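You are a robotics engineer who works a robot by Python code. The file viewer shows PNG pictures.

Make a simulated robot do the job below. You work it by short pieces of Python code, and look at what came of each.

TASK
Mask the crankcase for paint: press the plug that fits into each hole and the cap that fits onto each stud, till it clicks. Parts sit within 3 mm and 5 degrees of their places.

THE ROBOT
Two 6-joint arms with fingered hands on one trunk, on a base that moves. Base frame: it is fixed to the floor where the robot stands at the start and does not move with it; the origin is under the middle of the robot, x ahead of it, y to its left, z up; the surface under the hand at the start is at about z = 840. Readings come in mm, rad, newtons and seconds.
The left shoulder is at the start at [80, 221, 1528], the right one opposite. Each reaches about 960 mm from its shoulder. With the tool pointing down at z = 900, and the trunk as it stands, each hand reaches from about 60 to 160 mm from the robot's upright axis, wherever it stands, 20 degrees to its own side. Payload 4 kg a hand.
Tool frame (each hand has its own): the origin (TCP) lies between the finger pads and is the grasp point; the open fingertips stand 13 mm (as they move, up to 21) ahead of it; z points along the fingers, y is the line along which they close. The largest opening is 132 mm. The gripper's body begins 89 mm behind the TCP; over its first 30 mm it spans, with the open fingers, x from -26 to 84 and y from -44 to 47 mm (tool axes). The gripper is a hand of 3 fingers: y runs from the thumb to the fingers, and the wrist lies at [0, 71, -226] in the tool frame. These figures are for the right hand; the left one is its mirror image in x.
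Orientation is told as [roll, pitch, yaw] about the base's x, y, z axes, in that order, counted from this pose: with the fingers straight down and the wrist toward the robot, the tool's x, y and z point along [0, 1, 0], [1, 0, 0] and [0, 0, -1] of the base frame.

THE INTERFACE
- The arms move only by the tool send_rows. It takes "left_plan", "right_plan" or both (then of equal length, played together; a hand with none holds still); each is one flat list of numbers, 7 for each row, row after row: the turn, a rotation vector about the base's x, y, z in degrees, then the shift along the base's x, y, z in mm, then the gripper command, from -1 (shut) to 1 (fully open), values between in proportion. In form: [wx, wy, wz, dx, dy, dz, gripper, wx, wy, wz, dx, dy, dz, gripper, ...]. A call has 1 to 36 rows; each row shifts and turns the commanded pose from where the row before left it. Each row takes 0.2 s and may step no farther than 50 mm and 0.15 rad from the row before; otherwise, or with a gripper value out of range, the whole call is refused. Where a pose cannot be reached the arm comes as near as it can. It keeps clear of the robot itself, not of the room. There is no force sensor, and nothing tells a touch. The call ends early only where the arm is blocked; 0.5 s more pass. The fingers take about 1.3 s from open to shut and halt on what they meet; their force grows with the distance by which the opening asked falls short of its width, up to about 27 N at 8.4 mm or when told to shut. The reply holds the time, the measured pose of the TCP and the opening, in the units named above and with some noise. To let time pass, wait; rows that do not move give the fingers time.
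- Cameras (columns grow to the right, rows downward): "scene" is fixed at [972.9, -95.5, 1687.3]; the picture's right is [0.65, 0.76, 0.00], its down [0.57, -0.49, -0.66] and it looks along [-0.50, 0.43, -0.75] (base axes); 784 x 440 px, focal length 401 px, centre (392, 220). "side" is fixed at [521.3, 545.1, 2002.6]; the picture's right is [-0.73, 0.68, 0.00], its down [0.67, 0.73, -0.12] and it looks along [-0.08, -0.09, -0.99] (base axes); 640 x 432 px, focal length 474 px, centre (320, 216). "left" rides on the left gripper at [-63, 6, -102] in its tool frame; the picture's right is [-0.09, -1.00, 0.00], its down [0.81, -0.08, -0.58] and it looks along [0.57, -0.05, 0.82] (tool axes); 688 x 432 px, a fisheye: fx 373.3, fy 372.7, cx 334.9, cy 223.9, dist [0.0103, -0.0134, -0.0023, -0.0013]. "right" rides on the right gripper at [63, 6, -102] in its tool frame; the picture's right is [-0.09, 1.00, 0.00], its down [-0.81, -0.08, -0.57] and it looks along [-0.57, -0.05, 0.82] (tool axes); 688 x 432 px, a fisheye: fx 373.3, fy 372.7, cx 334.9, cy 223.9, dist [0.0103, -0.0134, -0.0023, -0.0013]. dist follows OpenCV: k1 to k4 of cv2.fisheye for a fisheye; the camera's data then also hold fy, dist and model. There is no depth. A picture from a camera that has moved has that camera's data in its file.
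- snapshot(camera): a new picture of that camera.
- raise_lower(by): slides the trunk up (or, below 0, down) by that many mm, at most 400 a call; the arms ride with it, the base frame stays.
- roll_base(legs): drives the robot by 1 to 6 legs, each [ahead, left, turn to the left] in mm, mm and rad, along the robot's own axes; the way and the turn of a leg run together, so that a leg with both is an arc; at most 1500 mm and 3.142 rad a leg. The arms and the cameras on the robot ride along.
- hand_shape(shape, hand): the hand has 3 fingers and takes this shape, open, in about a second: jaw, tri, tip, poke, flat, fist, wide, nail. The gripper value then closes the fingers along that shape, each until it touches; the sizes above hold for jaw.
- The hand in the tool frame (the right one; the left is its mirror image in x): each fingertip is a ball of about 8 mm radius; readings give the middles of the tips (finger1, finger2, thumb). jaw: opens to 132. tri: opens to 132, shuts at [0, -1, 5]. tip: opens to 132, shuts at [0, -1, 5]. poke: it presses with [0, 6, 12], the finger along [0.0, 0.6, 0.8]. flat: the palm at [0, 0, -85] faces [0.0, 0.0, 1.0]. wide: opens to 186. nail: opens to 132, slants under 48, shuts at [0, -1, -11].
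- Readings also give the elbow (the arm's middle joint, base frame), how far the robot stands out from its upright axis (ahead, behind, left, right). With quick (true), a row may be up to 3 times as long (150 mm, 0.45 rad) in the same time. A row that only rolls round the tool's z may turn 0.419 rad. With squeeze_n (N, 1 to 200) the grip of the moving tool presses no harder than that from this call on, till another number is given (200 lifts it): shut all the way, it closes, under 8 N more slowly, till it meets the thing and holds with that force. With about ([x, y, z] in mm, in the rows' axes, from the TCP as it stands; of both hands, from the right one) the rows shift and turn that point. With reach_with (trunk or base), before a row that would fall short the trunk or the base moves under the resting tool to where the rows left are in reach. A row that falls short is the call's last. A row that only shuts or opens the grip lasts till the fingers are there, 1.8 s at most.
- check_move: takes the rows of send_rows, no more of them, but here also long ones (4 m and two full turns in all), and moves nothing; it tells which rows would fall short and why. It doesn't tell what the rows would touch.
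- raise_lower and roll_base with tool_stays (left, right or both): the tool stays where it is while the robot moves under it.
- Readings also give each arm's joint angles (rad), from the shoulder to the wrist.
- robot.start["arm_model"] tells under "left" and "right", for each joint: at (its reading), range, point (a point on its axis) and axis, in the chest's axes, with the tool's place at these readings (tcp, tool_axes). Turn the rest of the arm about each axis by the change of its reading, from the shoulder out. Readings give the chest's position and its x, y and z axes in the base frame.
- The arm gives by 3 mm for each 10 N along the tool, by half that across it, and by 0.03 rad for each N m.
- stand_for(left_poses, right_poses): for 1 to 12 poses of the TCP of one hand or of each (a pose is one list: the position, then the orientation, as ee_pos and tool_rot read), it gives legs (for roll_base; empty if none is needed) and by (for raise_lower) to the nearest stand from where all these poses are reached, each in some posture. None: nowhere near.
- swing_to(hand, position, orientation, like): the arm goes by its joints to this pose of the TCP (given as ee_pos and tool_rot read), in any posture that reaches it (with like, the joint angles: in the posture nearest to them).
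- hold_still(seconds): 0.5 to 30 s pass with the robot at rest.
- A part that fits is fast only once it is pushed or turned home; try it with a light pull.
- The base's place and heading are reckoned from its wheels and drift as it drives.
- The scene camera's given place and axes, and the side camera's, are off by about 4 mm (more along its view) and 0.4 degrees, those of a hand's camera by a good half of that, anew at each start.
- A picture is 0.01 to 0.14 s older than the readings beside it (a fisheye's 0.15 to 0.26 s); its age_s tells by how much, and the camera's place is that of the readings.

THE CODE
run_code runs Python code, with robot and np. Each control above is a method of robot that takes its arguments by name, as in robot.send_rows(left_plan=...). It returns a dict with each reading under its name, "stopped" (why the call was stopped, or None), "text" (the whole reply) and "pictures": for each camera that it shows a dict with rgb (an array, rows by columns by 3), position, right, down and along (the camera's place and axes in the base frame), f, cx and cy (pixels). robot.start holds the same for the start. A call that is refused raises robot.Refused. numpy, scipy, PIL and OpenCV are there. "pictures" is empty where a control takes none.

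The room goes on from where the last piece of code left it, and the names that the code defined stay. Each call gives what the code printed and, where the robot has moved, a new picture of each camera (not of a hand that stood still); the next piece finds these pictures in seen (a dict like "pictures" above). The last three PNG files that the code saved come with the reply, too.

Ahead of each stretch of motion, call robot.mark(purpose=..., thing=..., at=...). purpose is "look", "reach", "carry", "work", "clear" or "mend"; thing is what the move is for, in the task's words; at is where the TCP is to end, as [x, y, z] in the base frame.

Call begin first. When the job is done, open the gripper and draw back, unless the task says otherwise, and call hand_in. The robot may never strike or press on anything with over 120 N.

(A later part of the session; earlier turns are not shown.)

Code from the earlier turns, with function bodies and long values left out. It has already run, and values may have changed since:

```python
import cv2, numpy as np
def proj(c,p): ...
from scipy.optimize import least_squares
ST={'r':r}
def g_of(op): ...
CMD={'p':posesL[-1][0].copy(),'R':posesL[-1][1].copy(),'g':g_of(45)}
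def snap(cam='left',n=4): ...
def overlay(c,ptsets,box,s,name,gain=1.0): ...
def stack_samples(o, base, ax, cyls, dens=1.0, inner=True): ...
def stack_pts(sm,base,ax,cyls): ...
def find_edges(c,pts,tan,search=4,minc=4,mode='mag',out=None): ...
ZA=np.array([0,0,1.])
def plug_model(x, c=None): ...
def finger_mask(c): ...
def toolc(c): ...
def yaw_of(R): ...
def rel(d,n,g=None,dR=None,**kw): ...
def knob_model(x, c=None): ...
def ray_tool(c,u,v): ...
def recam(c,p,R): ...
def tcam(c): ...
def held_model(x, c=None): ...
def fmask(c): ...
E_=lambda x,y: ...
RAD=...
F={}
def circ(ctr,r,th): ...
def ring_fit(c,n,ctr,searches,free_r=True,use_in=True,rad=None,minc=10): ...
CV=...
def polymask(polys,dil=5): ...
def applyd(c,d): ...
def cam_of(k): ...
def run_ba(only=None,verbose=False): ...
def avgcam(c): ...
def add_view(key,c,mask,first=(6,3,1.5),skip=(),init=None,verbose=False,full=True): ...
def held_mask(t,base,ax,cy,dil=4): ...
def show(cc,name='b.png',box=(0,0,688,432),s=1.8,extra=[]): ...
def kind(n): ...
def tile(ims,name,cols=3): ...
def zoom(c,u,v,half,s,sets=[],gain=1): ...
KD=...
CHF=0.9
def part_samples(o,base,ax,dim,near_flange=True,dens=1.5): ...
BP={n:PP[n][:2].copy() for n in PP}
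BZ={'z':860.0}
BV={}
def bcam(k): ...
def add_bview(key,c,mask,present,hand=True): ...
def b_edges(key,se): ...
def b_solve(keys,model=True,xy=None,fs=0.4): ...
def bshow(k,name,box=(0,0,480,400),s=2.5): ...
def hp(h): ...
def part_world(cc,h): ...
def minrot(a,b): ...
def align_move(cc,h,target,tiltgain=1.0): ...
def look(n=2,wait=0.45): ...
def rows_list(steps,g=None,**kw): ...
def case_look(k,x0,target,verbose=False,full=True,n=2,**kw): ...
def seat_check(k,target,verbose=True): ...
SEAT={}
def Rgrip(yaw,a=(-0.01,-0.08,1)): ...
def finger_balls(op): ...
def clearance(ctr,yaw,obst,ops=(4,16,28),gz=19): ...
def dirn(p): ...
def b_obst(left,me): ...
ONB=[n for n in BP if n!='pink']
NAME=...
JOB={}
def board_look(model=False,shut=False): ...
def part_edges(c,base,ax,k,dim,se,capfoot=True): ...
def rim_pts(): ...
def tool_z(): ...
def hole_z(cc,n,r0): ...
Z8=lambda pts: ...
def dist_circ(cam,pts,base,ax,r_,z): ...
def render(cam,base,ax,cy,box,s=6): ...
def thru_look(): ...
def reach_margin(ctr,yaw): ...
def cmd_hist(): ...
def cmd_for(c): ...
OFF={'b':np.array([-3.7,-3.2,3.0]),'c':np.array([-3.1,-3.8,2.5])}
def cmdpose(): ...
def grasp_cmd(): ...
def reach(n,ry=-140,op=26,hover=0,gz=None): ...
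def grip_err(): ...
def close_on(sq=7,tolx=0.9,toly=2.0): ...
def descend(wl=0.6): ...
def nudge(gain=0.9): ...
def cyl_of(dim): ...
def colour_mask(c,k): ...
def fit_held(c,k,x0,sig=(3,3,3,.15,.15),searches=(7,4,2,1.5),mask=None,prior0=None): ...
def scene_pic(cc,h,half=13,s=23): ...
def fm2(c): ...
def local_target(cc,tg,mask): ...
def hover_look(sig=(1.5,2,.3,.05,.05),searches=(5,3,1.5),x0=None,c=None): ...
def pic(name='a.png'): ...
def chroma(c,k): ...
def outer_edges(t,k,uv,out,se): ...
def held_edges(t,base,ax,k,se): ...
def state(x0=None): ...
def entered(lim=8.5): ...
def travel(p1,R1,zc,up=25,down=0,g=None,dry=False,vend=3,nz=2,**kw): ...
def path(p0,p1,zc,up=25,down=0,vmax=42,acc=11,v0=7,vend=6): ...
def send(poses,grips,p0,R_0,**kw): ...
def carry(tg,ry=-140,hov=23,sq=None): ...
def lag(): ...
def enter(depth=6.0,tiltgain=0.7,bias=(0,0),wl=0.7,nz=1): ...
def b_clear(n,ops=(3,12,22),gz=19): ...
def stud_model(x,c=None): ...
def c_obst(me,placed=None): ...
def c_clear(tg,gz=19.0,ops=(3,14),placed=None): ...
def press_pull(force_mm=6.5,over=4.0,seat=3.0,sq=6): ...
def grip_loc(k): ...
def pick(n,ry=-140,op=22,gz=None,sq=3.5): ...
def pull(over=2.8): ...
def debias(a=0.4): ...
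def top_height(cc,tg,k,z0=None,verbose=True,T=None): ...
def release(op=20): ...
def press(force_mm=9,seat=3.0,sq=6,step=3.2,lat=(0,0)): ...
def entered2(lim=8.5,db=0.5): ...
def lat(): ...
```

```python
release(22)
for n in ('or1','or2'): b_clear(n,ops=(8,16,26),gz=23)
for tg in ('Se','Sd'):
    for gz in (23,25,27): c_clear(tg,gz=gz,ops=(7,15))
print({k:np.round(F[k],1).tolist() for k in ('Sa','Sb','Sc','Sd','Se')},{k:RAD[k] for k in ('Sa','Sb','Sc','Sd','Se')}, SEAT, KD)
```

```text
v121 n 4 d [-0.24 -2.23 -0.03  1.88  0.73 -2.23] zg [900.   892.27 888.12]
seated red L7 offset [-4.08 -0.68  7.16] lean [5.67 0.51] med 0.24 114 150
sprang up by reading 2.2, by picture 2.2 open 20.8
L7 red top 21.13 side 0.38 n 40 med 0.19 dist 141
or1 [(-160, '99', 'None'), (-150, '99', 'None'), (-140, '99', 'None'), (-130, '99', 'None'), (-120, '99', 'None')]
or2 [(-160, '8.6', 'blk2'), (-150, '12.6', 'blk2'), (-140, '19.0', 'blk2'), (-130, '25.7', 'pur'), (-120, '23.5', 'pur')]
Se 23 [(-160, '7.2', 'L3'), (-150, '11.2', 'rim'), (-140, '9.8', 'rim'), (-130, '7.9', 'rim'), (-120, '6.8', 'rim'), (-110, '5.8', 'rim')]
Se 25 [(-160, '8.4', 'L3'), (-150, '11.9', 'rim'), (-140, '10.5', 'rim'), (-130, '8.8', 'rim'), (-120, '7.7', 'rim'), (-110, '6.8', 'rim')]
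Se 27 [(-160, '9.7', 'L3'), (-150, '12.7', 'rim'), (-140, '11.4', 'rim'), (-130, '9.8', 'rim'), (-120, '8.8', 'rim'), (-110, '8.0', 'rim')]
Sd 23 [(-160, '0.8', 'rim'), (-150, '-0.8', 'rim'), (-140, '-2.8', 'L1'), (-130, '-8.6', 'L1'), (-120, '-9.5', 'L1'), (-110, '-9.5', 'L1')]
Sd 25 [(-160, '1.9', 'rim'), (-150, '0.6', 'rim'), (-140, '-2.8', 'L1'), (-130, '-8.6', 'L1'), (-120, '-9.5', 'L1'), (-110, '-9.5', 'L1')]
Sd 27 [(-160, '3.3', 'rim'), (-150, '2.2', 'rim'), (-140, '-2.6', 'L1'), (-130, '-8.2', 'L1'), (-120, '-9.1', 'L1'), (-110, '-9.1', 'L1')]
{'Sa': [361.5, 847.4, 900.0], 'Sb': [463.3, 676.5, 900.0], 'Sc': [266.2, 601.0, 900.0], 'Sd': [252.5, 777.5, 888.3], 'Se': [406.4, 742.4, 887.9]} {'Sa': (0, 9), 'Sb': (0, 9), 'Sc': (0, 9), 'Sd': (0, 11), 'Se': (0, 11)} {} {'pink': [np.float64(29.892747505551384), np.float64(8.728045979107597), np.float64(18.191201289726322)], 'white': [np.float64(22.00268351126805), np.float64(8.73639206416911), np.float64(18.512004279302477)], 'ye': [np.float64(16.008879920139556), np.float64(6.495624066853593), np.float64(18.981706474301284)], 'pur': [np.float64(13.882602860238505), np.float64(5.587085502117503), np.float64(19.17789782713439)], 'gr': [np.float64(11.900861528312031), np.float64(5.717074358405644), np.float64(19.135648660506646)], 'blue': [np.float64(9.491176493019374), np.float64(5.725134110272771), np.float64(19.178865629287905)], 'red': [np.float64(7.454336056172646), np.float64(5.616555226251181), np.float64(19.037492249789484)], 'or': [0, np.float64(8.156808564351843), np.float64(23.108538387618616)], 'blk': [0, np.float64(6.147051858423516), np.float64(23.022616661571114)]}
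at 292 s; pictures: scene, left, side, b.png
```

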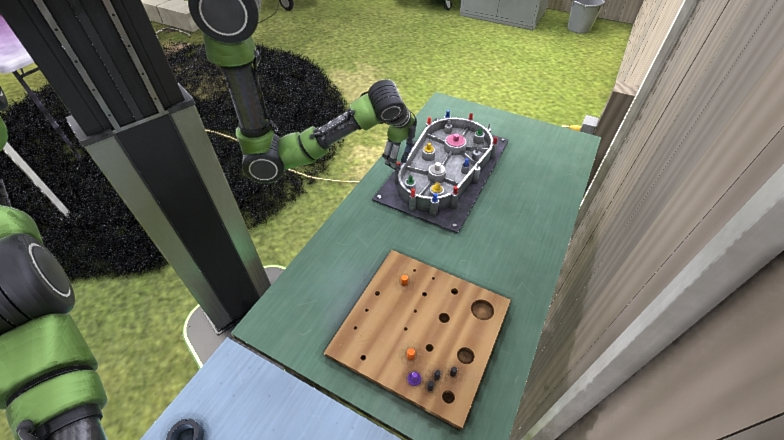

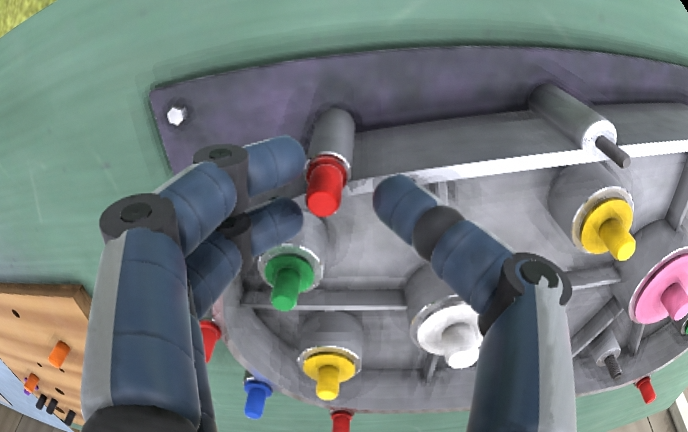

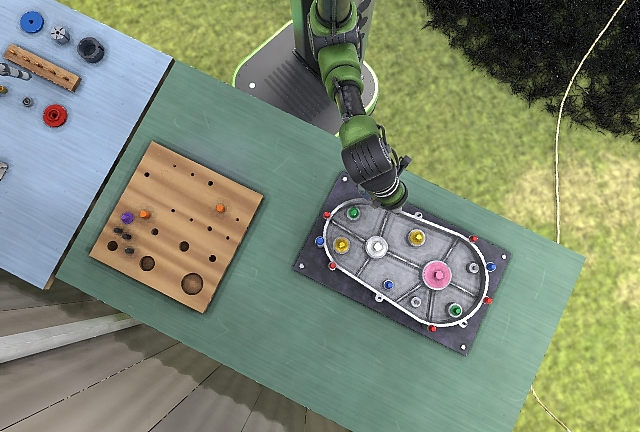

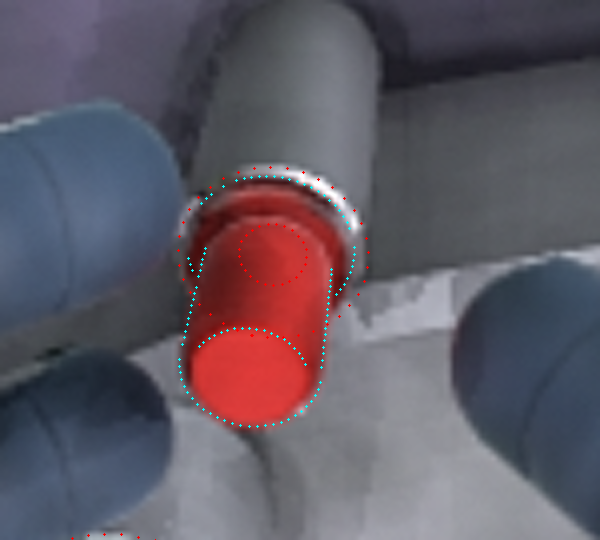

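```python
STUD={'Sa':3,'Sb':3,'Sc':3,'Sd':5,'Se':5}
def stud_views(s,maxd=230):
    out=[]
    for key in CV:
        if not CV[key].get('hand') or key=='lf': continue
        cc=cam_of(key); d=np.linalg.norm(F[s]-cc['position'])
        if d>maxd or (F[s]-cc['position'])@cc['along']<40: continue
        uv=proj(cc,np.array([F[s],F[s]+[0,0,10],F[s]+[0,0,20]]))
        if (uv[:,0]<12).any() or (uv[:,0]>676).any() or (uv[:,1]<12).any() or (uv[:,1]>420).any(): continue
        if cc['mask'][uv[:,1].astype(int),uv[:,0].astype(int)].any(): continue
        out.append((key,round(d),round(np.degrees(np.arctan2(*(cc['position']-F[s])[[1,0]])))))
    return out
for s in STUD: print(s,stud_views(s))
```

```text
Sa [('v49', 152, -133), ('v54', 150, -133), ('v90', 184, -166), ('v98', 155, -92), ('v99', 142, -91), ('v102', 137, -94)]
Sb [('v18', 215, -145), ('v22', 209, -147), ('v39', 208, -123), ('v40', 209, -123), ('v41', 197, -122), ('v44', 194, -122), ('v62', 168, -177), ('v63', 157, -177), ('v66', 154, -177), ('v98', 211, 132), ('v99', 202, 132), ('v102', 200, 133), ('v104', 186, -107), ('v105', 171, -108), ('v108', 169, -108)]
Sc [('v25', 135, 158), ('v26', 134, 170), ('v27', 116, 166), ('v31', 139, 147), ('v32', 119, 150), ('v35', 119, 150), ('v92', 202, 139), ('v93', 190, 141), ('v117', 181, -99), ('v118', 168, -99), ('v121', 166, -99)]
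Sd [('v7', 199, -77), ('v9', 160, -72), ('v11', 147, -73), ('v12', 146, -74), ('v13', 145, -74), ('v14', 146, -73), ('v15', 148, -73), ('v25', 217, -97), ('v26', 225, -92), ('v27', 213, -91), ('v31', 219, -94), ('v32', 206, -94), ('v35', 206, -94), ('v92', 201, -138), ('v93', 191, -138), ('v96', 187, -137)]
Se [('v11', 191, -168), ('v12', 190, -168), ('v13', 189, -168), ('v14', 190, -168), ('v15', 192, -169), ('v19', 224, -118), ('v48', 183, 161), ('v49', 174, 162), ('v54', 172, 162), ('v62', 168, -121), ('v63', 156, -121), ('v66', 152, -122), ('v98', 170, 134), ('v99', 158, 133), ('v102', 154, 135)]
at 292 s; pictures: none, as the robot has not moved
```

```python
def stud_sm(o,p,r,h,ch):
    v=o-p; ph=np.arctan2(v[1],v[0]); al=np.arccos(r/np.hypot(v[0],v[1])); out=[]
    for z in np.linspace(0.08,0.85,16): out+=[(0,ph+al,z),(0,ph-al,z)]
    out+=[(1,ph+np.pi+t,1) for t in np.linspace(-1.0,1.0,12)]
    out+=[(2,ph+t,0) for t in np.linspace(-1.2,1.2,12)]
    return np.array(out)
def stud_pts(sm,x,zb,ch=0.5):
    r,h=x[2],x[3]; rad=np.stack([np.cos(sm[:,1]),np.sin(sm[:,1]),0*sm[:,1]],1)
    rr=np.where(sm[:,0]==1,r-ch,r); pts=np.array([x[0],x[1],zb])+rad*rr[:,None]+np.outer(sm[:,2]*h,ZA)
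    tan=np.where(sm[:,:1]==0,ZA[None],np.cross(ZA,rad)); return pts,tan
def fit_stud(s,keys,x0=None):
    x=np.array([F[s][0],F[s][1],STUD[s],20.]) if x0 is None else np.array(x0); zb=F[s][2]
    for se in (4,2.5,1.5):
        obs=[]
        for key in keys:
            cc=cam_of(key); sm=stud_sm(cc['position'],np.r_[x[:2],zb],x[2],x[3],.5); pts,tan=stud_pts(sm,x,zb)
            m,nr,ok,mk=find_edges(cc,pts,tan,se,minc=5); obs.append((cc,sm[ok],m[ok],nr[ok]))
        f=lambda y:np.concatenate([((proj(c_,stud_pts(sm,y,zb)[0])-m)*nr).sum(1) for c_,sm,m,nr in obs if len(sm)])
        res=least_squares(f,x,loss='cauchy',f_scale=.5); x=res.x
    print(s,'offset',x[:2]-F[s][:2],'r %.2f h %.2f med %.2f n %d'%(x[2],x[3],np.median(np.abs(res.fun)),len(res.fun)))
    return x
SX={}; ims=[]
for s in STUD:
    vs=stud_views(s); keys=[v[0] for v in vs]; SX[s]=fit_stud(s,keys)
    pickv=[keys[0],keys[len(keys)//3+0],keys[2*len(keys)//3],keys[-1]]
    for key in pickv:
        cc=cam_of(key); x=SX[s]; pts,_=stud_pts(stud_sm(cc['position'],F[s],x[2],x[3],.5),x,F[s][2]); uv=proj(cc,F[s]+[0,0,9])
        ims.append(zoom(cc,uv[0],uv[1],32,4,[pts,circ(F[s],RAD[s][1],np.linspace(0,6.28,40))],gain=1.1))
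tile(ims,'c.png',4)
```

```text
Sa offset [ 0.08 -0.52] r 2.86 h 19.95 med 0.36 n 310
Sb offset [ 0.08 -0.19] r 2.73 h 20.09 med 0.35 n 813
Sc offset [ 0.32 -0.21] r 2.95 h 19.96 med 0.33 n 599
Sd offset [-0.06  0.19] r 4.85 h 19.53 med 0.28 n 878
Se offset [-0.01 -0.06] r 4.88 h 20.03 med 0.31 n 791
at 292 s; pictures: c.png
```

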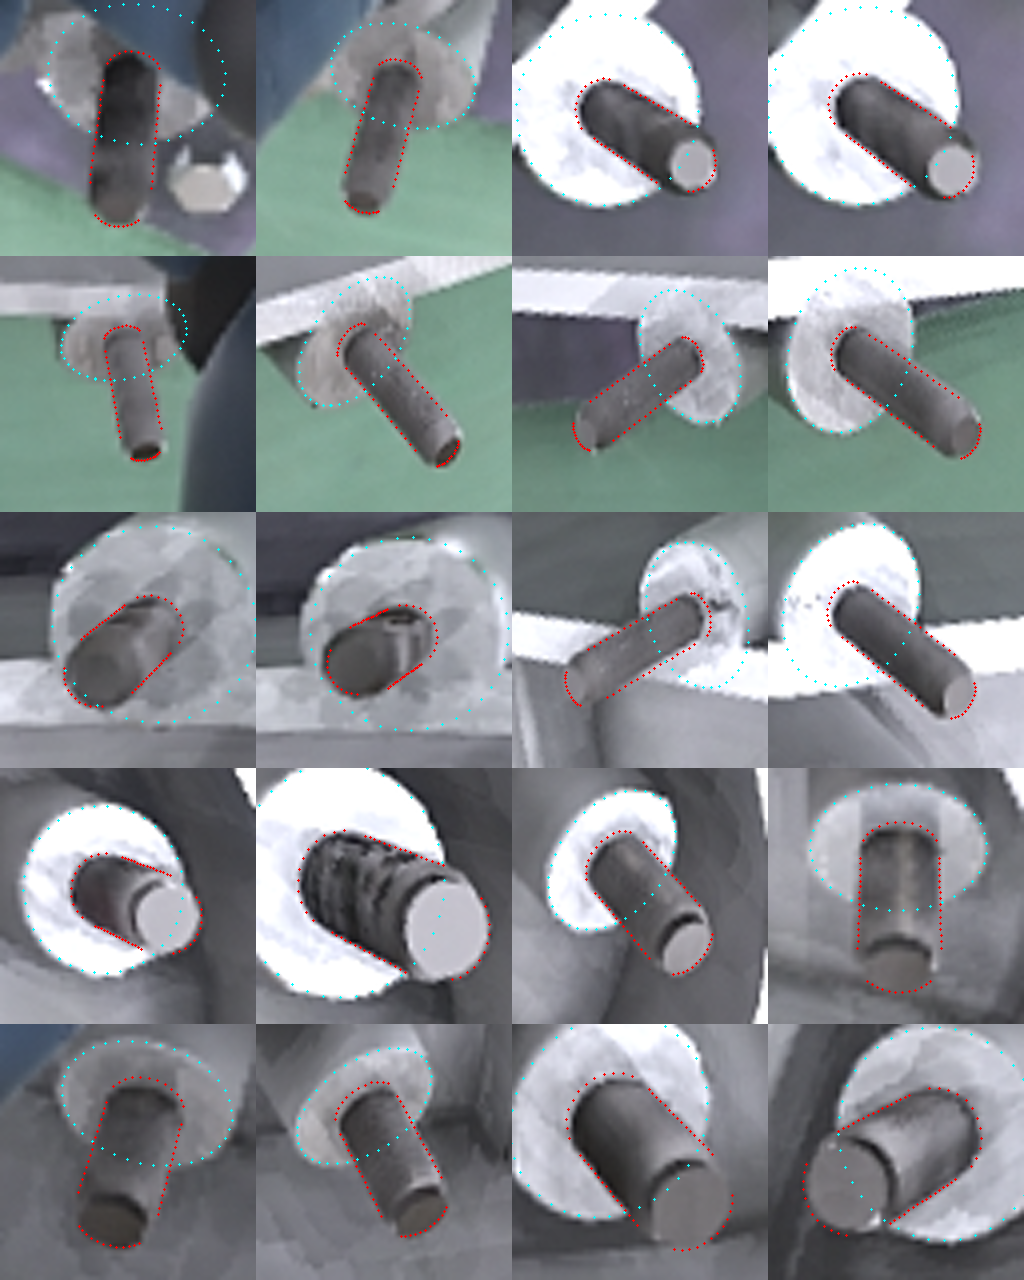

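```python
for s in STUD: F[s]=np.array([*SX[s][:2],F[s][2]]) if False else F[s]
for tg,gz,ops in (('Sd',23,(7,15)),('Sd',25,(7,15)),('Sa',23,(3,16)),('Sb',23,(3,16)),('Sc',23,(3,16))):
    print(tg,gz,[(ry,)+tuple(map(str,clearance(F[tg]+[0,0,3],dirn(F[tg])+ry,c_obst(tg),gz=gz,ops=ops))) for ry in range(-210,-90,10)])
```

```text
Sd 23 [(-210, '1.4', 'rim'), (-200, '2.5', 'rim'), (-190, '4.0', 'rim'), (-180, '5.1', 'rim'), (-170, '2.7', 'rim'), (-160, '0.8', 'rim'), (-150, '-0.8', 'rim'), (-140, '-2.8', 'L1'), (-130, '-8.6', 'L1'), (-120, '-9.5', 'L1'), (-110, '-9.5', 'L1'), (-100, '-4.5', 'L1')]
Sd 25 [(-210, '3.0', 'rim'), (-200, '3.9', 'rim'), (-190, '5.1', 'rim'), (-180, '6.3', 'rim'), (-170, '4.0', 'rim'), (-160, '1.9', 'rim'), (-150, '0.6', 'rim'), (-140, '-2.8', 'L1'), (-130, '-8.6', 'L1'), (-120, '-9.5', 'L1'), (-110, '-9.5', 'L1'), (-100, '-4.4', 'L1')]
Sa 23 [(-210, '2.4', 'Hg1'), (-200, '3.8', 'Hg1'), (-190, '5.8', 'Hg1'), (-180, '8.4', 'Hg1'), (-170, '6.6', 'Hg1'), (-160, '4.5', 'Hg1'), (-150, '3.0', 'Hg1'), (-140, '2.1', 'Hg1'), (-130, '2.1', 'Hg1'), (-120, '3.2', 'Hg1'), (-110, '5.1', 'Hg1'), (-100, '6.5', 'Hg1')]
Sb 23 [(-210, '9.4', 'Hb_in'), (-200, '8.2', 'Hb_in'), (-190, '7.6', 'Hb_in'), (-180, '7.7', 'Hb_in'), (-170, '8.8', 'Hb_in'), (-160, '9.7', 'rim'), (-150, '9.7', 'rim'), (-140, '9.7', 'rim'), (-130, '9.1', 'rim'), (-120, '8.5', 'rim'), (-110, '8.4', 'rim'), (-100, '8.4', 'rim')]
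Sc 23 [(-210, '8.0', 'Hy1'), (-200, '9.2', 'rim'), (-190, '8.9', 'rim'), (-180, '8.8', 'rim'), (-170, '8.4', 'rim'), (-160, '8.4', 'rim'), (-150, '8.4', 'rim'), (-140, '8.8', 'rim'), (-130, '9.8', 'rim'), (-120, '9.9', 'rim'), (-110, '9.8', 'rim'), (-100, '9.8', 'rim')]
at 292 s; pictures: none, as the robot has not moved
```

```python
for tg in ('Sd','Sa','Sb','Sc','Se'):
    print(tg,round(dirn(F[tg])),[(ry,reach_margin(F[tg]+[0,0,6],dirn(F[tg])+ry)) for ry in (-190,-180,-175,-170,-165,-160,-150,-140,-120,-110,-100)])
for n in ('or1','or2','blk1','blk2','blk3'):
    print(n,round(dirn(BP[n])),[(ry,reach_margin([*BP[n],BZ['z']+3],dirn(BP[n])+ry)) for ry in (-180,-170,-165,-160,-150,-140,-120,-110)])
print(ST['r']['left_joints'] if 'left_joints' in ST['r'] else list(ST['r'].keys()))
print([ (j['range']) for j in robot.start['arm_model']['left']['joints']] if 'joints' in robot.start['arm_model']['left'] else robot.start['arm_model']['left'])
```

```text
Sd 81 [(-190, np.float64(-58.42)), (-180, np.float64(-25.49)), (-175, np.float64(-9.02)), (-170, np.float64(0.04)), (-165, np.float64(0.13)), (-160, np.float64(0.22)), (-150, np.float64(0.39)), (-140, np.float64(0.51)), (-120, np.float64(0.38)), (-110, np.float64(0.3)), (-100, np.float64(0.22))]
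Sa 73 [(-190, np.float64(-55.99)), (-180, np.float64(-22.93)), (-175, np.float64(-6.37)), (-170, np.float64(0.06)), (-165, np.float64(0.16)), (-160, np.float64(0.26)), (-150, np.float64(0.45)), (-140, np.float64(0.63)), (-120, np.float64(0.59)), (-110, np.float64(0.49)), (-100, np.float64(0.23))]
Sb 58 [(-190, np.float64(-59.26)), (-180, np.float64(-26.48)), (-175, np.float64(-10.1)), (-170, np.float64(0.03)), (-165, np.float64(0.12)), (-160, np.float64(0.2)), (-150, np.float64(0.37)), (-140, np.float64(0.46)), (-120, np.float64(0.32)), (-110, np.float64(0.25)), (-100, np.float64(0.16))]
Sc 76 [(-190, np.float64(-58.23)), (-180, np.float64(-26.98)), (-175, np.float64(-11.37)), (-170, np.float64(0.02)), (-165, np.float64(0.1)), (-160, np.float64(0.18)), (-150, np.float64(0.33)), (-140, np.float64(0.3)), (-120, np.float64(0.15)), (-110, np.float64(0.07)), (-100, np.float64(-2.75))]
Se 66 [(-190, np.float64(-58.26)), (-180, np.float64(-25.28)), (-175, np.float64(-8.78)), (-170, np.float64(0.04)), (-165, np.float64(0.13)), (-160, np.float64(0.22)), (-150, np.float64(0.39)), (-140, np.float64(0.54)), (-120, np.float64(0.4)), (-110, np.float64(0.32)), (-100, np.float64(0.24))]
or1 10 [(-180, np.float64(-24.92)), (-170, np.float64(0.04)), (-165, np.float64(0.12)), (-160, np.float64(0.21)), (-150, np.float64(0.38)), (-140, np.float64(0.43)), (-120, np.float64(0.28)), (-110, np.float64(0.19))]
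or2 -4 [(-180, np.float64(-24.37)), (-170, np.float64(0.05)), (-165, np.float64(0.14)), (-160, np.float64(0.23)), (-150, np.float64(0.41)), (-140, np.float64(0.58)), (-120, np.float64(0.44)), (-110, np.float64(0.36))]
blk1 0 [(-180, np.float64(-21.84)), (-170, np.float64(0.07)), (-165, np.float64(0.17)), (-160, np.float64(0.27)), (-150, np.float64(0.47)), (-140, np.float64(0.66)), (-120, np.float64(0.63)), (-110, np.float64(0.52))]
blk2 -2 [(-180, np.float64(-22.56)), (-170, np.float64(0.06)), (-165, np.float64(0.16)), (-160, np.float64(0.26)), (-150, np.float64(0.45)), (-140, np.float64(0.64)), (-120, np.float64(0.58)), (-110, np.float64(0.5))]
blk3 -5 [(-180, np.float64(-22.26)), (-170, np.float64(0.07)), (-165, np.float64(0.17)), (-160, np.float64(0.27)), (-150, np.float64(0.46)), (-140, np.float64(0.64)), (-120, np.float64(0.6)), (-110, np.float64(0.53))]
['stopped', 'text', 'time', 'left_ee_pos', 'left_tool_rot', 'left_opening', 'left_shape', 'left_fingertips', 'left_joint angles', 'left_elbow', 'right_ee_pos', 'right_tool_rot', 'right_opening', 'right_shape', 'right_fingertips', 'right_joint angles', 'right_elbow', "left joints allow a turn about the tool's z of", 'trunk travel left (down, up)', 'robot x, y, heading', 'stands out', 'chest position', 'chest axes', 'pictures']
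{'at': [0.72885, 1.12713, 0.0, 0.34837, -0.48503, -1.98549, -0.80931], 'range': [[-1.8675, 1.8675], [-1.15192, 2.16421], [0.0, 0.0], [0.03491, 2.56563], [-2.86234, 2.86234], [-2.00713, 2.00713], [-3.00197, 3.00197]], 'point': [[73.8, 217.6, 104.5], [74.2, 217.8, 0.9], [150.1, 285.6, -47.0], [339.4, 454.5, -124.3], [418.2, 524.7, -172.1], [591.0, 679.0, -193.2], [546.3, 679.0, -247.1]], 'axis': [[-0.0038, -0.002, 1.0], [0.666, -0.7459, 0.0011], [0.0, 0.0, 0.0], [0.666, -0.7459, 0.0011], [-0.7429, -0.6632, 0.091], [0.5579, -0.6885, -0.4633], [0.6379, -0.0014, 0.7701]], 'slides': [False, False, False, False, False, False, False], 'tcp': [521.7, 679.4, -419.3], 'tool_axes': [[-0.0007, 1.0, 0.0023], [1.0, 0.0006, 0.0064], [0.0064, 0.0023, -1.0]]}
at 292 s; pictures: none, as the robot has not moved
```

```python
print(NAME)
h=pick('or1',-140,op=27,gz=23,sq=6)
```

```text
{'white': 'white plug', 'ye': 'yellow plug', 'gr': 'green plug', 'blue': 'blue plug', 'red': 'red plug', 'or': 'orange cap', 'blk': 'black cap', 'pink': 'pink plug'}
rows 20 reading-cmd [-3.93 -3.2   2.63] None
b122 d [-0.81 -1.15  0.68  2.15 -0.68 -0.89] med 0.10 ['or2'] part in hand frame [  0.62   0.56 -23.05]
virt-cmd [-4.95 -3.94  2.82]
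grip error [-0.28  0.94 -0.05]
t 298.1 stopped None L [598.6, 271.7, 882.2] [-0.01, -0.084, -2.268] open 0.1 tips [[-11.6, 4.1, 4.4], [11.9, 5.3, 4.8], [-0.4, -4.1, 3.8]]
numpy/_core/fromnumeric.py:3860: RuntimeWarning: Mean of empty slice.
  return _methods._mean(a, axis=axis, dtype=dtype,
numpy/_core/_methods.py:144: RuntimeWarning: invalid value encountered in scalar divide
  ret = ret.dtype.type(ret / rcount)
held [  0.62   0.56 -23.05] tilt [-0.72 -4.57] med nan frac 0.00 sd [1.56 2.04 0.2 ] [1.72 1.72]
at 298 s; pictures: scene, left, side, a.png
```

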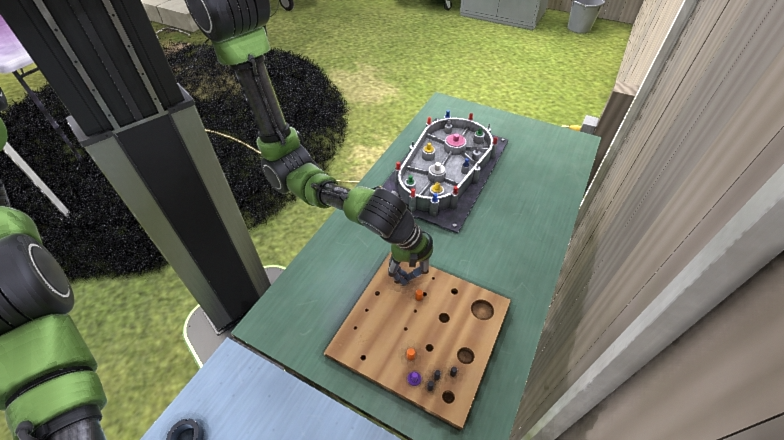

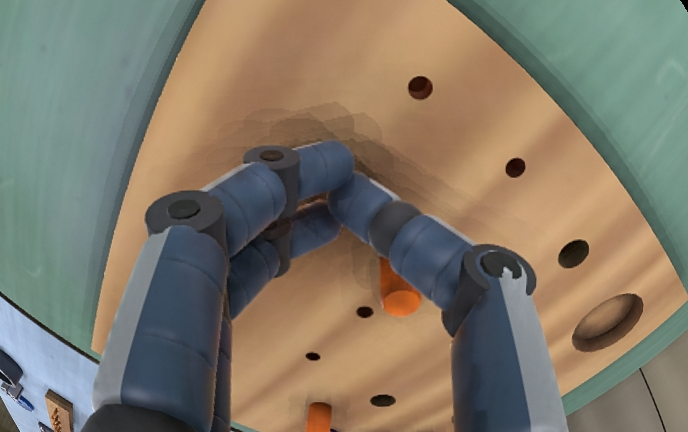

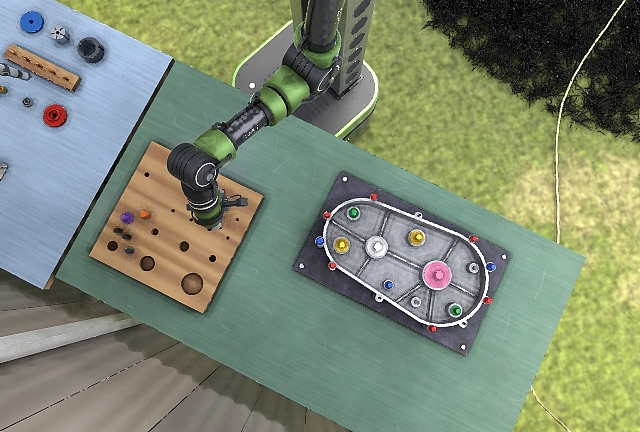

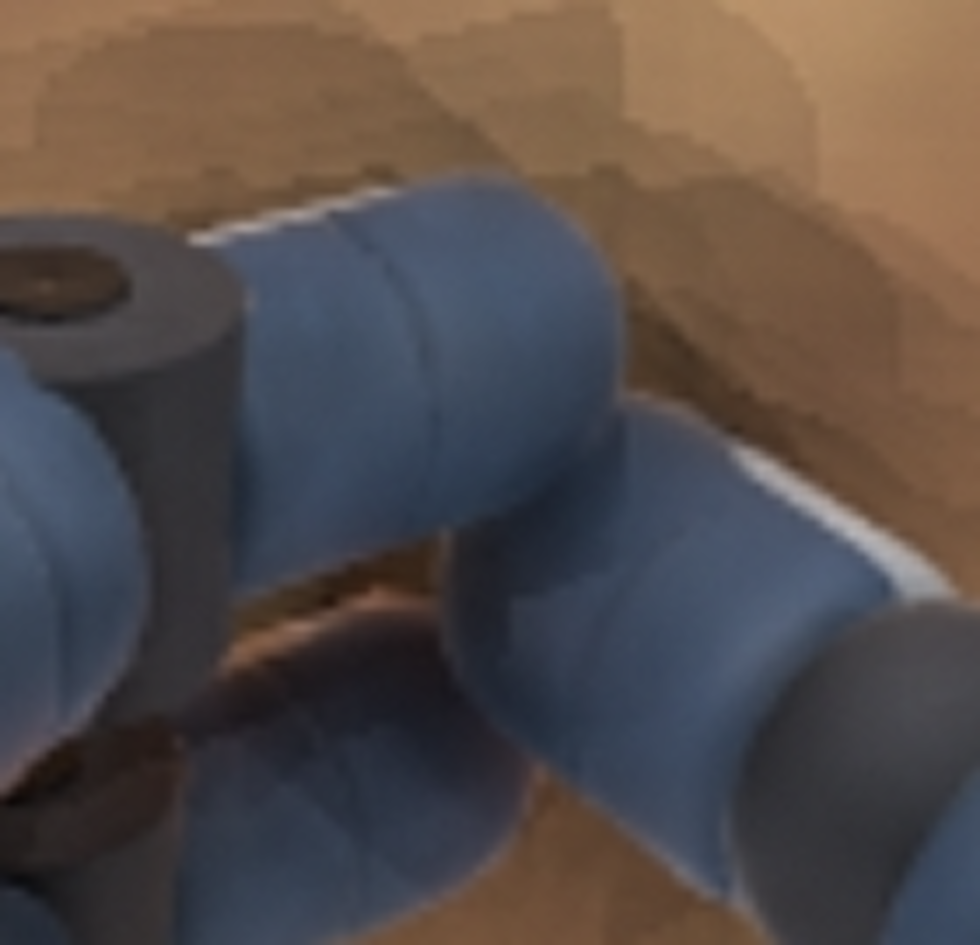

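```python
cb=bcam('b122'); 
im1=overlay(cb,[circ([*BP['or1'],BZ['z']-2.8],8.2,np.linspace(0,6.28,30)),circ([*BP['or1'],BZ['z']+23],8.2,np.linspace(0,6.28,30))],(200,80,500,360),3,None,1.3)
c=look(3,0); t=avgcam(c)
im2=overlay(t,[circ([*BP['or1'],BZ['z']-2.8],8.2,np.linspace(0,6.28,30))],(200,80,500,360),3,None,1.3)
tile([im1,im2],'c.png',2)
sc=snap('scene',4); sd=snap('side',4)
tile([zoom(sc,412,288,35,8,gain=1.2),zoom(sd,212,212,35,8,gain=1.2)],'d.png',2)
```

```text
at 301 s; pictures: c.png, d.png
```

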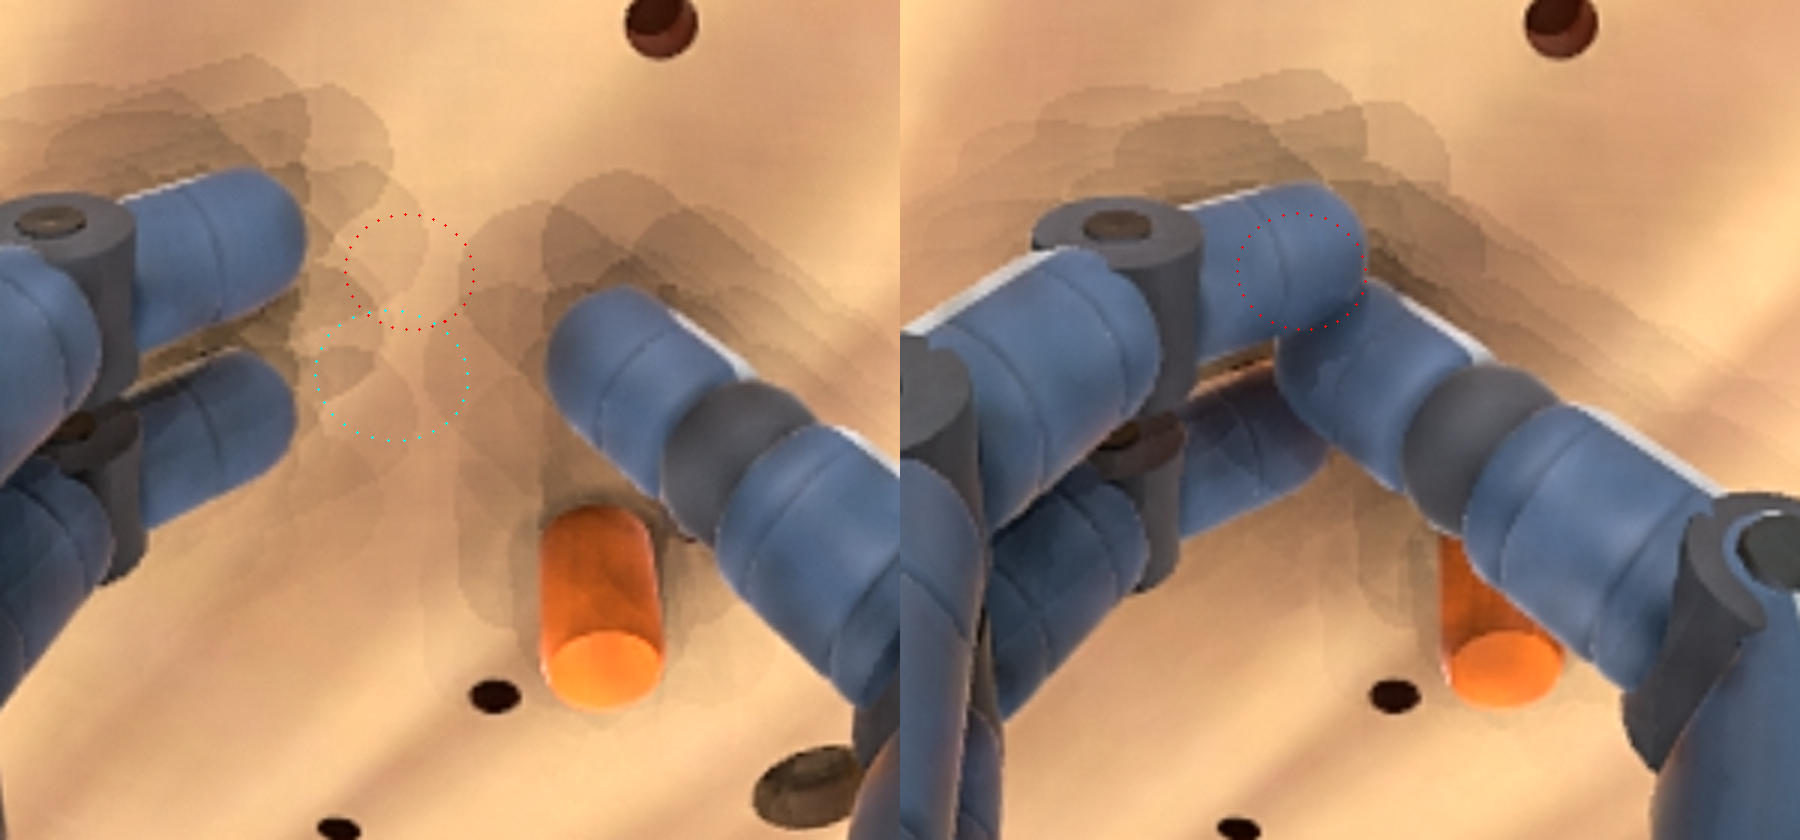

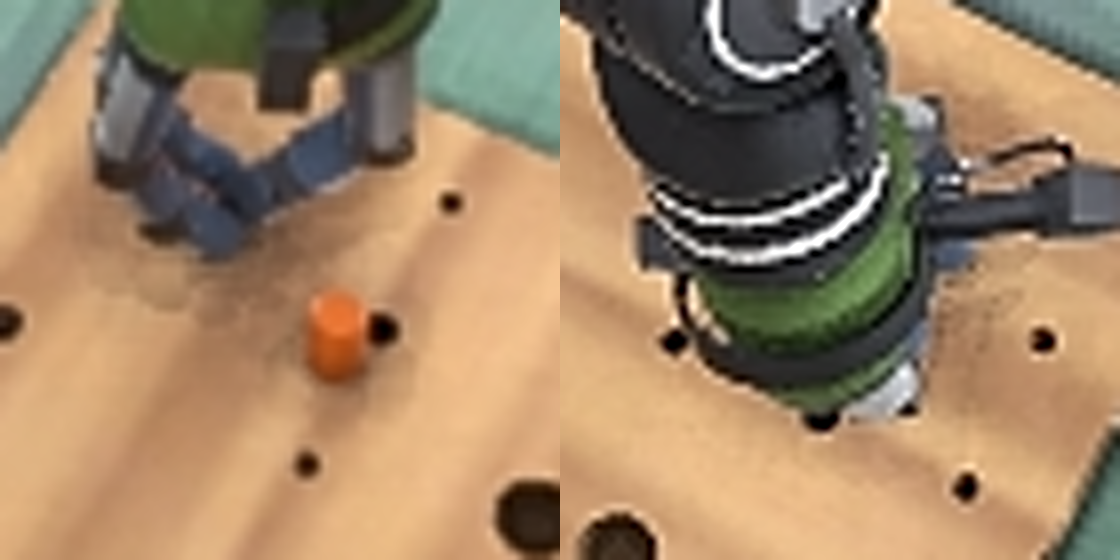

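```python
p1=cmdpose()[0]; p0=np.array([315.6,506.0,921.5])
pts,hh=path(p0,p1,959.5,22,30,vmax=46,vend=3,acc=11)
print(np.c_[pts-p1,hh])
print(BP['or1'], CMD)
```

```text
[[-286.93  231.1    48.01    0.  ]
 [-286.93  231.1    58.97    0.  ]
 [-281.65  226.85   72.47    0.02]
 [-262.59  211.49   76.81    0.08]
 [-236.26  190.29   78.94    0.18]
 [-202.9   163.42   79.93    0.29]
 [-167.2   134.67   80.03    0.42]
 [-131.51  105.92   80.03    0.54]
 [ -95.81   77.17   80.      0.67]
 [ -60.16   48.45   77.9     0.79]
 [ -29.52   23.77   71.78    0.9 ]
 [  -7.69    6.19   59.41    0.97]
 [  -0.19    0.15   39.35    1.  ]
 [   0.      0.     23.42    1.  ]
 [   0.      0.     12.46    1.  ]
 [   0.      0.      5.48    1.  ]
 [   0.      0.      1.49    1.  ]
 [   0.      0.      0.      1.  ]]
[597.01 269.78] {'p': array([765.02, 356.  , 945.  ]), 'R': array([[ 0.79, -0.62, -0.  ],
       [-0.62, -0.79, -0.  ],
       [-0.  , -0.  , -1.  ]]), 'g': -1.0}
at 301 s; pictures: none, as the robot has not moved
```

```python
cb=bcam('b122'); zt=BZ['z']+23.1
res=least_squares(lambda y: proj(cb,np.array([[y[0],y[1],zt]]))[0]-[401.3,303.3],[650,260]); print(res.x)
x=np.r_[res.x,BZ['z'],0,0]; x0=x.copy(); cy=cyl_of(KD['or']); cc=dict(cb,mask=fmask(cb))
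for se in (5,3,1.5):
    sm,m_,nr,N=part_edges(cc,x[:3],np.r_[x[3:],1],'or',KD['or'],se)
    f=lambda y: np.r_[((proj(cc,stack_pts(sm,y[:3],np.r_[y[3:],1],cy)[0])-m_)*nr).sum(1),(y[2]-x0[2])*10,y[3:]*10]
    r_=least_squares(f,x,loss='cauchy',f_scale=.5); x=r_.x
print(x[:3],np.degrees(x[3:]),np.median(np.abs(r_.fun)),len(sm),N)
pts=stack_pts(sm,x[:3],np.r_[x[3:],1],cy)[0]
sc2=cam_of('sc'); sc2=dict(sc2,rgb=sc['rgb'])
tile([zoom(cc,400,285,45,6,[pts],1.2),zoom(sc2,419,295,15,18,[circ([x[0],x[1],zt],8.2,np.linspace(0,6.28,30)),circ([x[0],x[1],BZ['z']-2.8],8.2,np.linspace(0,6.28,30))],1.2)],'c.png',2)
OR1=x.copy(); print(cmdpose(), toolc(bcam('b122'))[0])
```

```text
[648.22 267.95]
[648.58 267.84 859.26] [-0.83  0.05] 0.15955046257334993 143 143
(array([602.53, 274.9 , 879.47]), array([[ 0.76, -0.64, -0.06],
       [-0.65, -0.76, -0.05],
       [-0.01,  0.08, -1.  ]])) [597.58 270.96 882.28]
at 301 s; pictures: c.png
```

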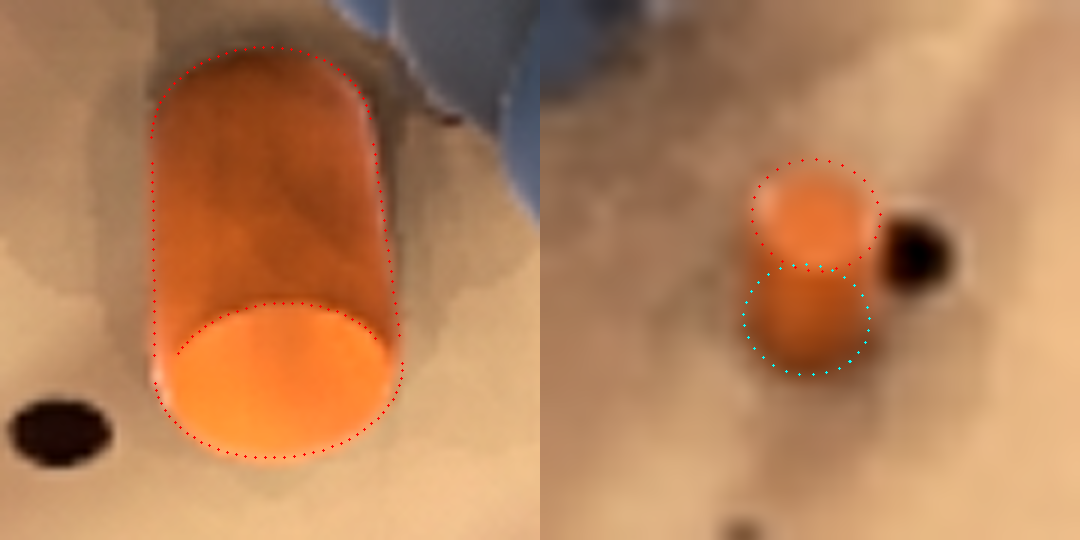

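```python
ims=[]
for key,p in (('b91',[597.01,269.78]),('b80',[597.01,269.78]),('b103',BP['or2']),('b122',OR1[:2])):
    cc=bcam(key); u,v=proj(cc,np.r_[p,BZ['z']+10]); ims.append(zoom(cc,u,v,40,5,[],1.15))
tile(ims,'c.png',4)
```

```text
at 301 s; pictures: c.png
```

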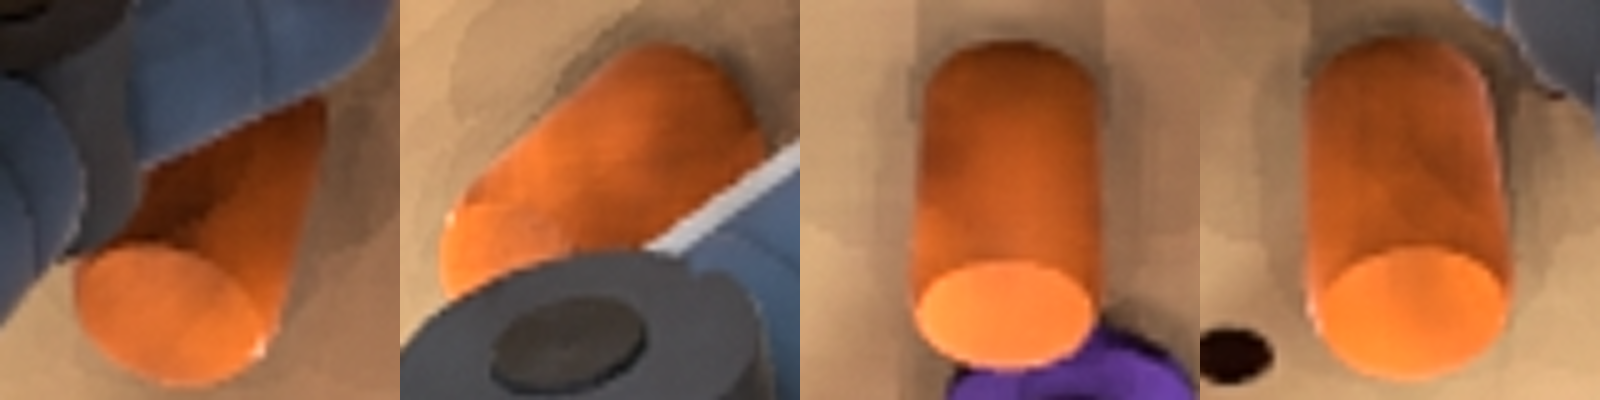

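```python
BP['or1']=OR1[:2].copy()
def reach2(n,ry,op,gz,hover=26,zc=None,up=24,purpose="reach"):
    k=kind(n); yaw=dirn(BP[n])+ry; R=Rgrip(yaw); loc=grip_loc(k); loc=loc+np.array([0,0.08,-1])*(gz+loc[2])
    JOB.clear(); JOB.update(n=n,k=k,R=R,loc=loc); pg=grasp_cmd()
    robot.mark(purpose=purpose,thing=NAME[k],at=np.round(pg+OFF['b'],0).tolist())
    travel(pg+[0,0,hover],R,max(cmdpose()[0][2]+38,958) if zc is None else zc,up=up,down=8 if zc is not None else 16,g=g_of(op),nz=1)
    cc=board_look(); print('virt-cmd',toolc(cc)[0]-cmdpose()[0])
    p,R_=toolc(cc); print('over the grasp by',p-(pg+OFF['b']))
    return cc
def bpic(name='d.png'):
    cc=bcam(JOB['key']); sets=[]
    for m in ONB:
        k=kind(m); sets.append(np.vstack([circ([*BP[m],BZ['z']+KD[k][2]-CHF],KD[k][1],np.linspace(0,6.28,30)),circ([*BP[m],BZ['z']-2.8],KD[k][1],np.linspace(0,6.28,30))]))
    overlay(cc,[np.vstack(sets)],(230,80,450,280),4,name,1.2)
# forget the old sightings of this cap
for key in BV: 
    if isinstance(BV[key].get('obs'),dict): BV[key]['obs'].pop('or1',None)
cc=reach2('or1',-138,op=32,gz=23,zc=cmdpose()[0][2]+40,up=27,purpose="mend"); bpic()
```

```text
rows 11 reading-cmd [-4.27 -1.97  1.23] None
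b123 d [-1.39 -1.25  2.09  2.85  0.42 -1.35] med 0.16 ['or1', 'or2', 'blk1', 'blk2', 'blk3', 'pur'] part in hand frame [  2.36   3.42 -49.78]
virt-cmd [-5.85 -3.14  3.72]
over the grasp by [-1.25 -0.14 27.02]
at 304 s; pictures: scene, left, side, d.png
```

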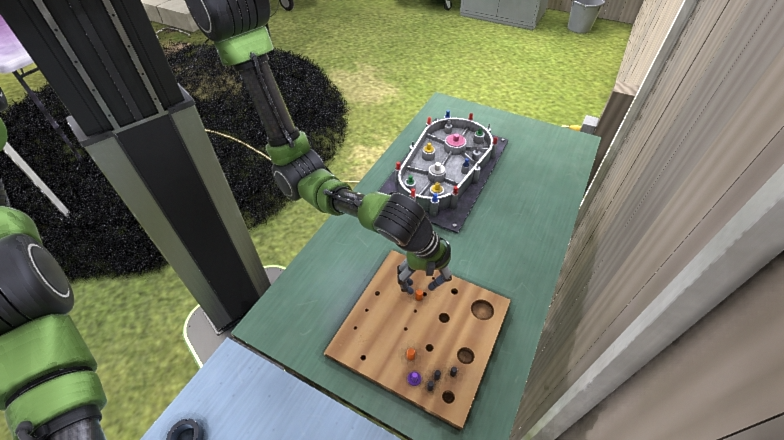

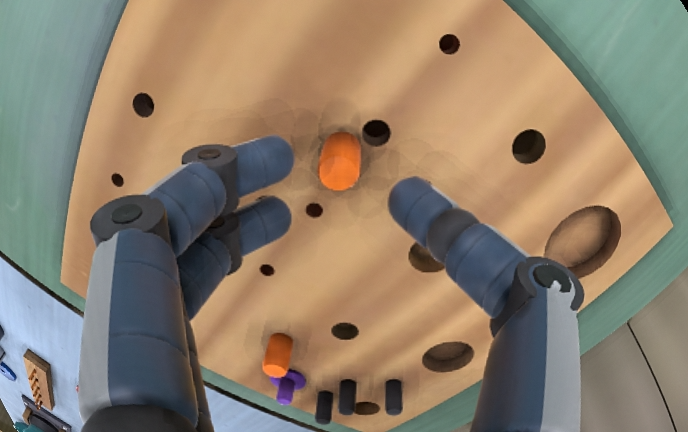

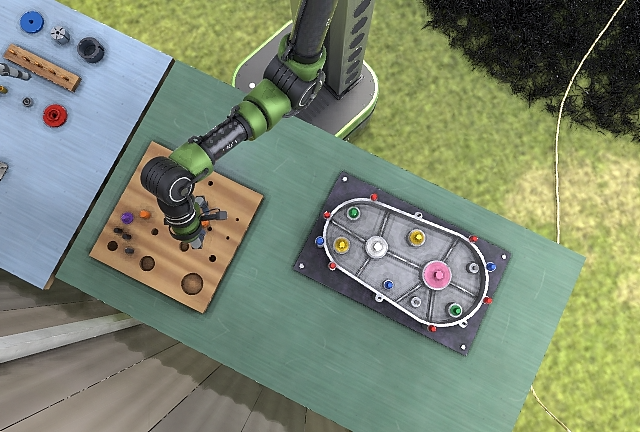

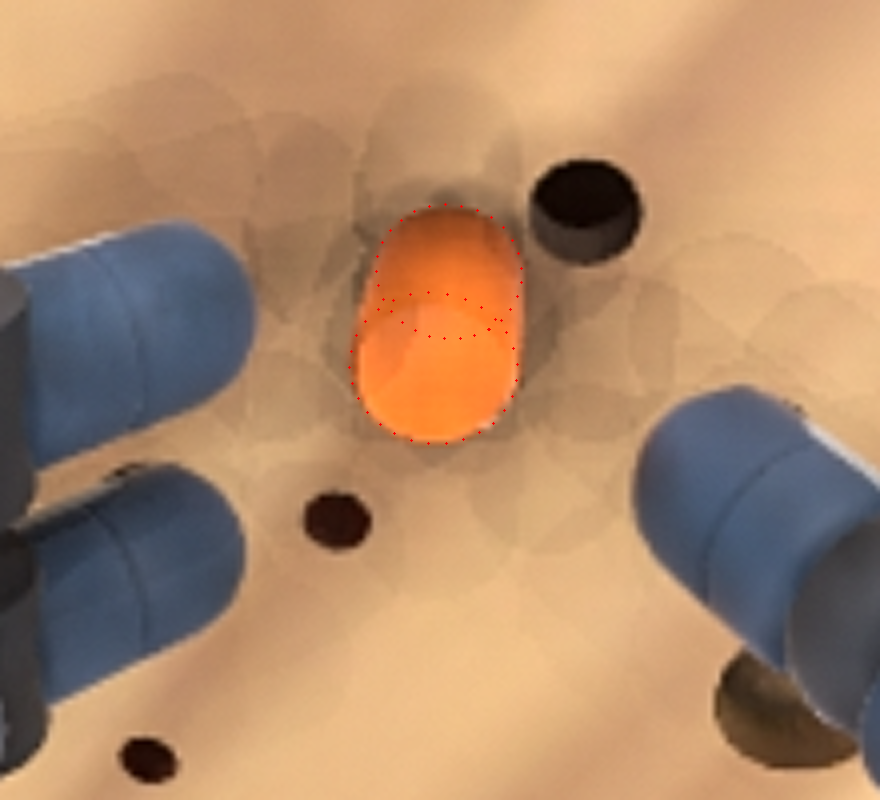

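```python
robot.mark(purpose="reach",thing=NAME['or'],at=np.round(grasp_cmd()+OFF['b'],0).tolist())
descend(0.7); bpic()
if 'or1' in BV[JOB['key']]['obs']: h=close_on(5,tolx=1.3,toly=1.8)
```

```text
descend [  1.45   0.64 -26.71]
b124 d [-0.48 -1.16  1.51  3.16  0.36 -0.47] med 0.15 ['or1', 'or2', 'blk1', 'blk2', 'blk3', 'pur'] part in hand frame [  0.64  -1.06 -24.47]
virt-cmd [-5.1  -2.99  4.83]
grip error [-0.26 -0.68 -1.47]
t 306.6 stopped None L [650.4, 271.1, 882.1] [-0.012, -0.083, -2.262] open 4.7 tips [[-11.7, 9.2, 5.6], [11.7, 12.4, 5.7], [-0.4, -12.2, 4.2]]
held [  2.77   0.73 -24.45] tilt [-2.41 -4.92] med 0.32 frac 0.44 sd [0.25 0.19 0.2 ] [0.66 0.6 ]
at 307 s; pictures: scene, left, side, d.png, a.png
```

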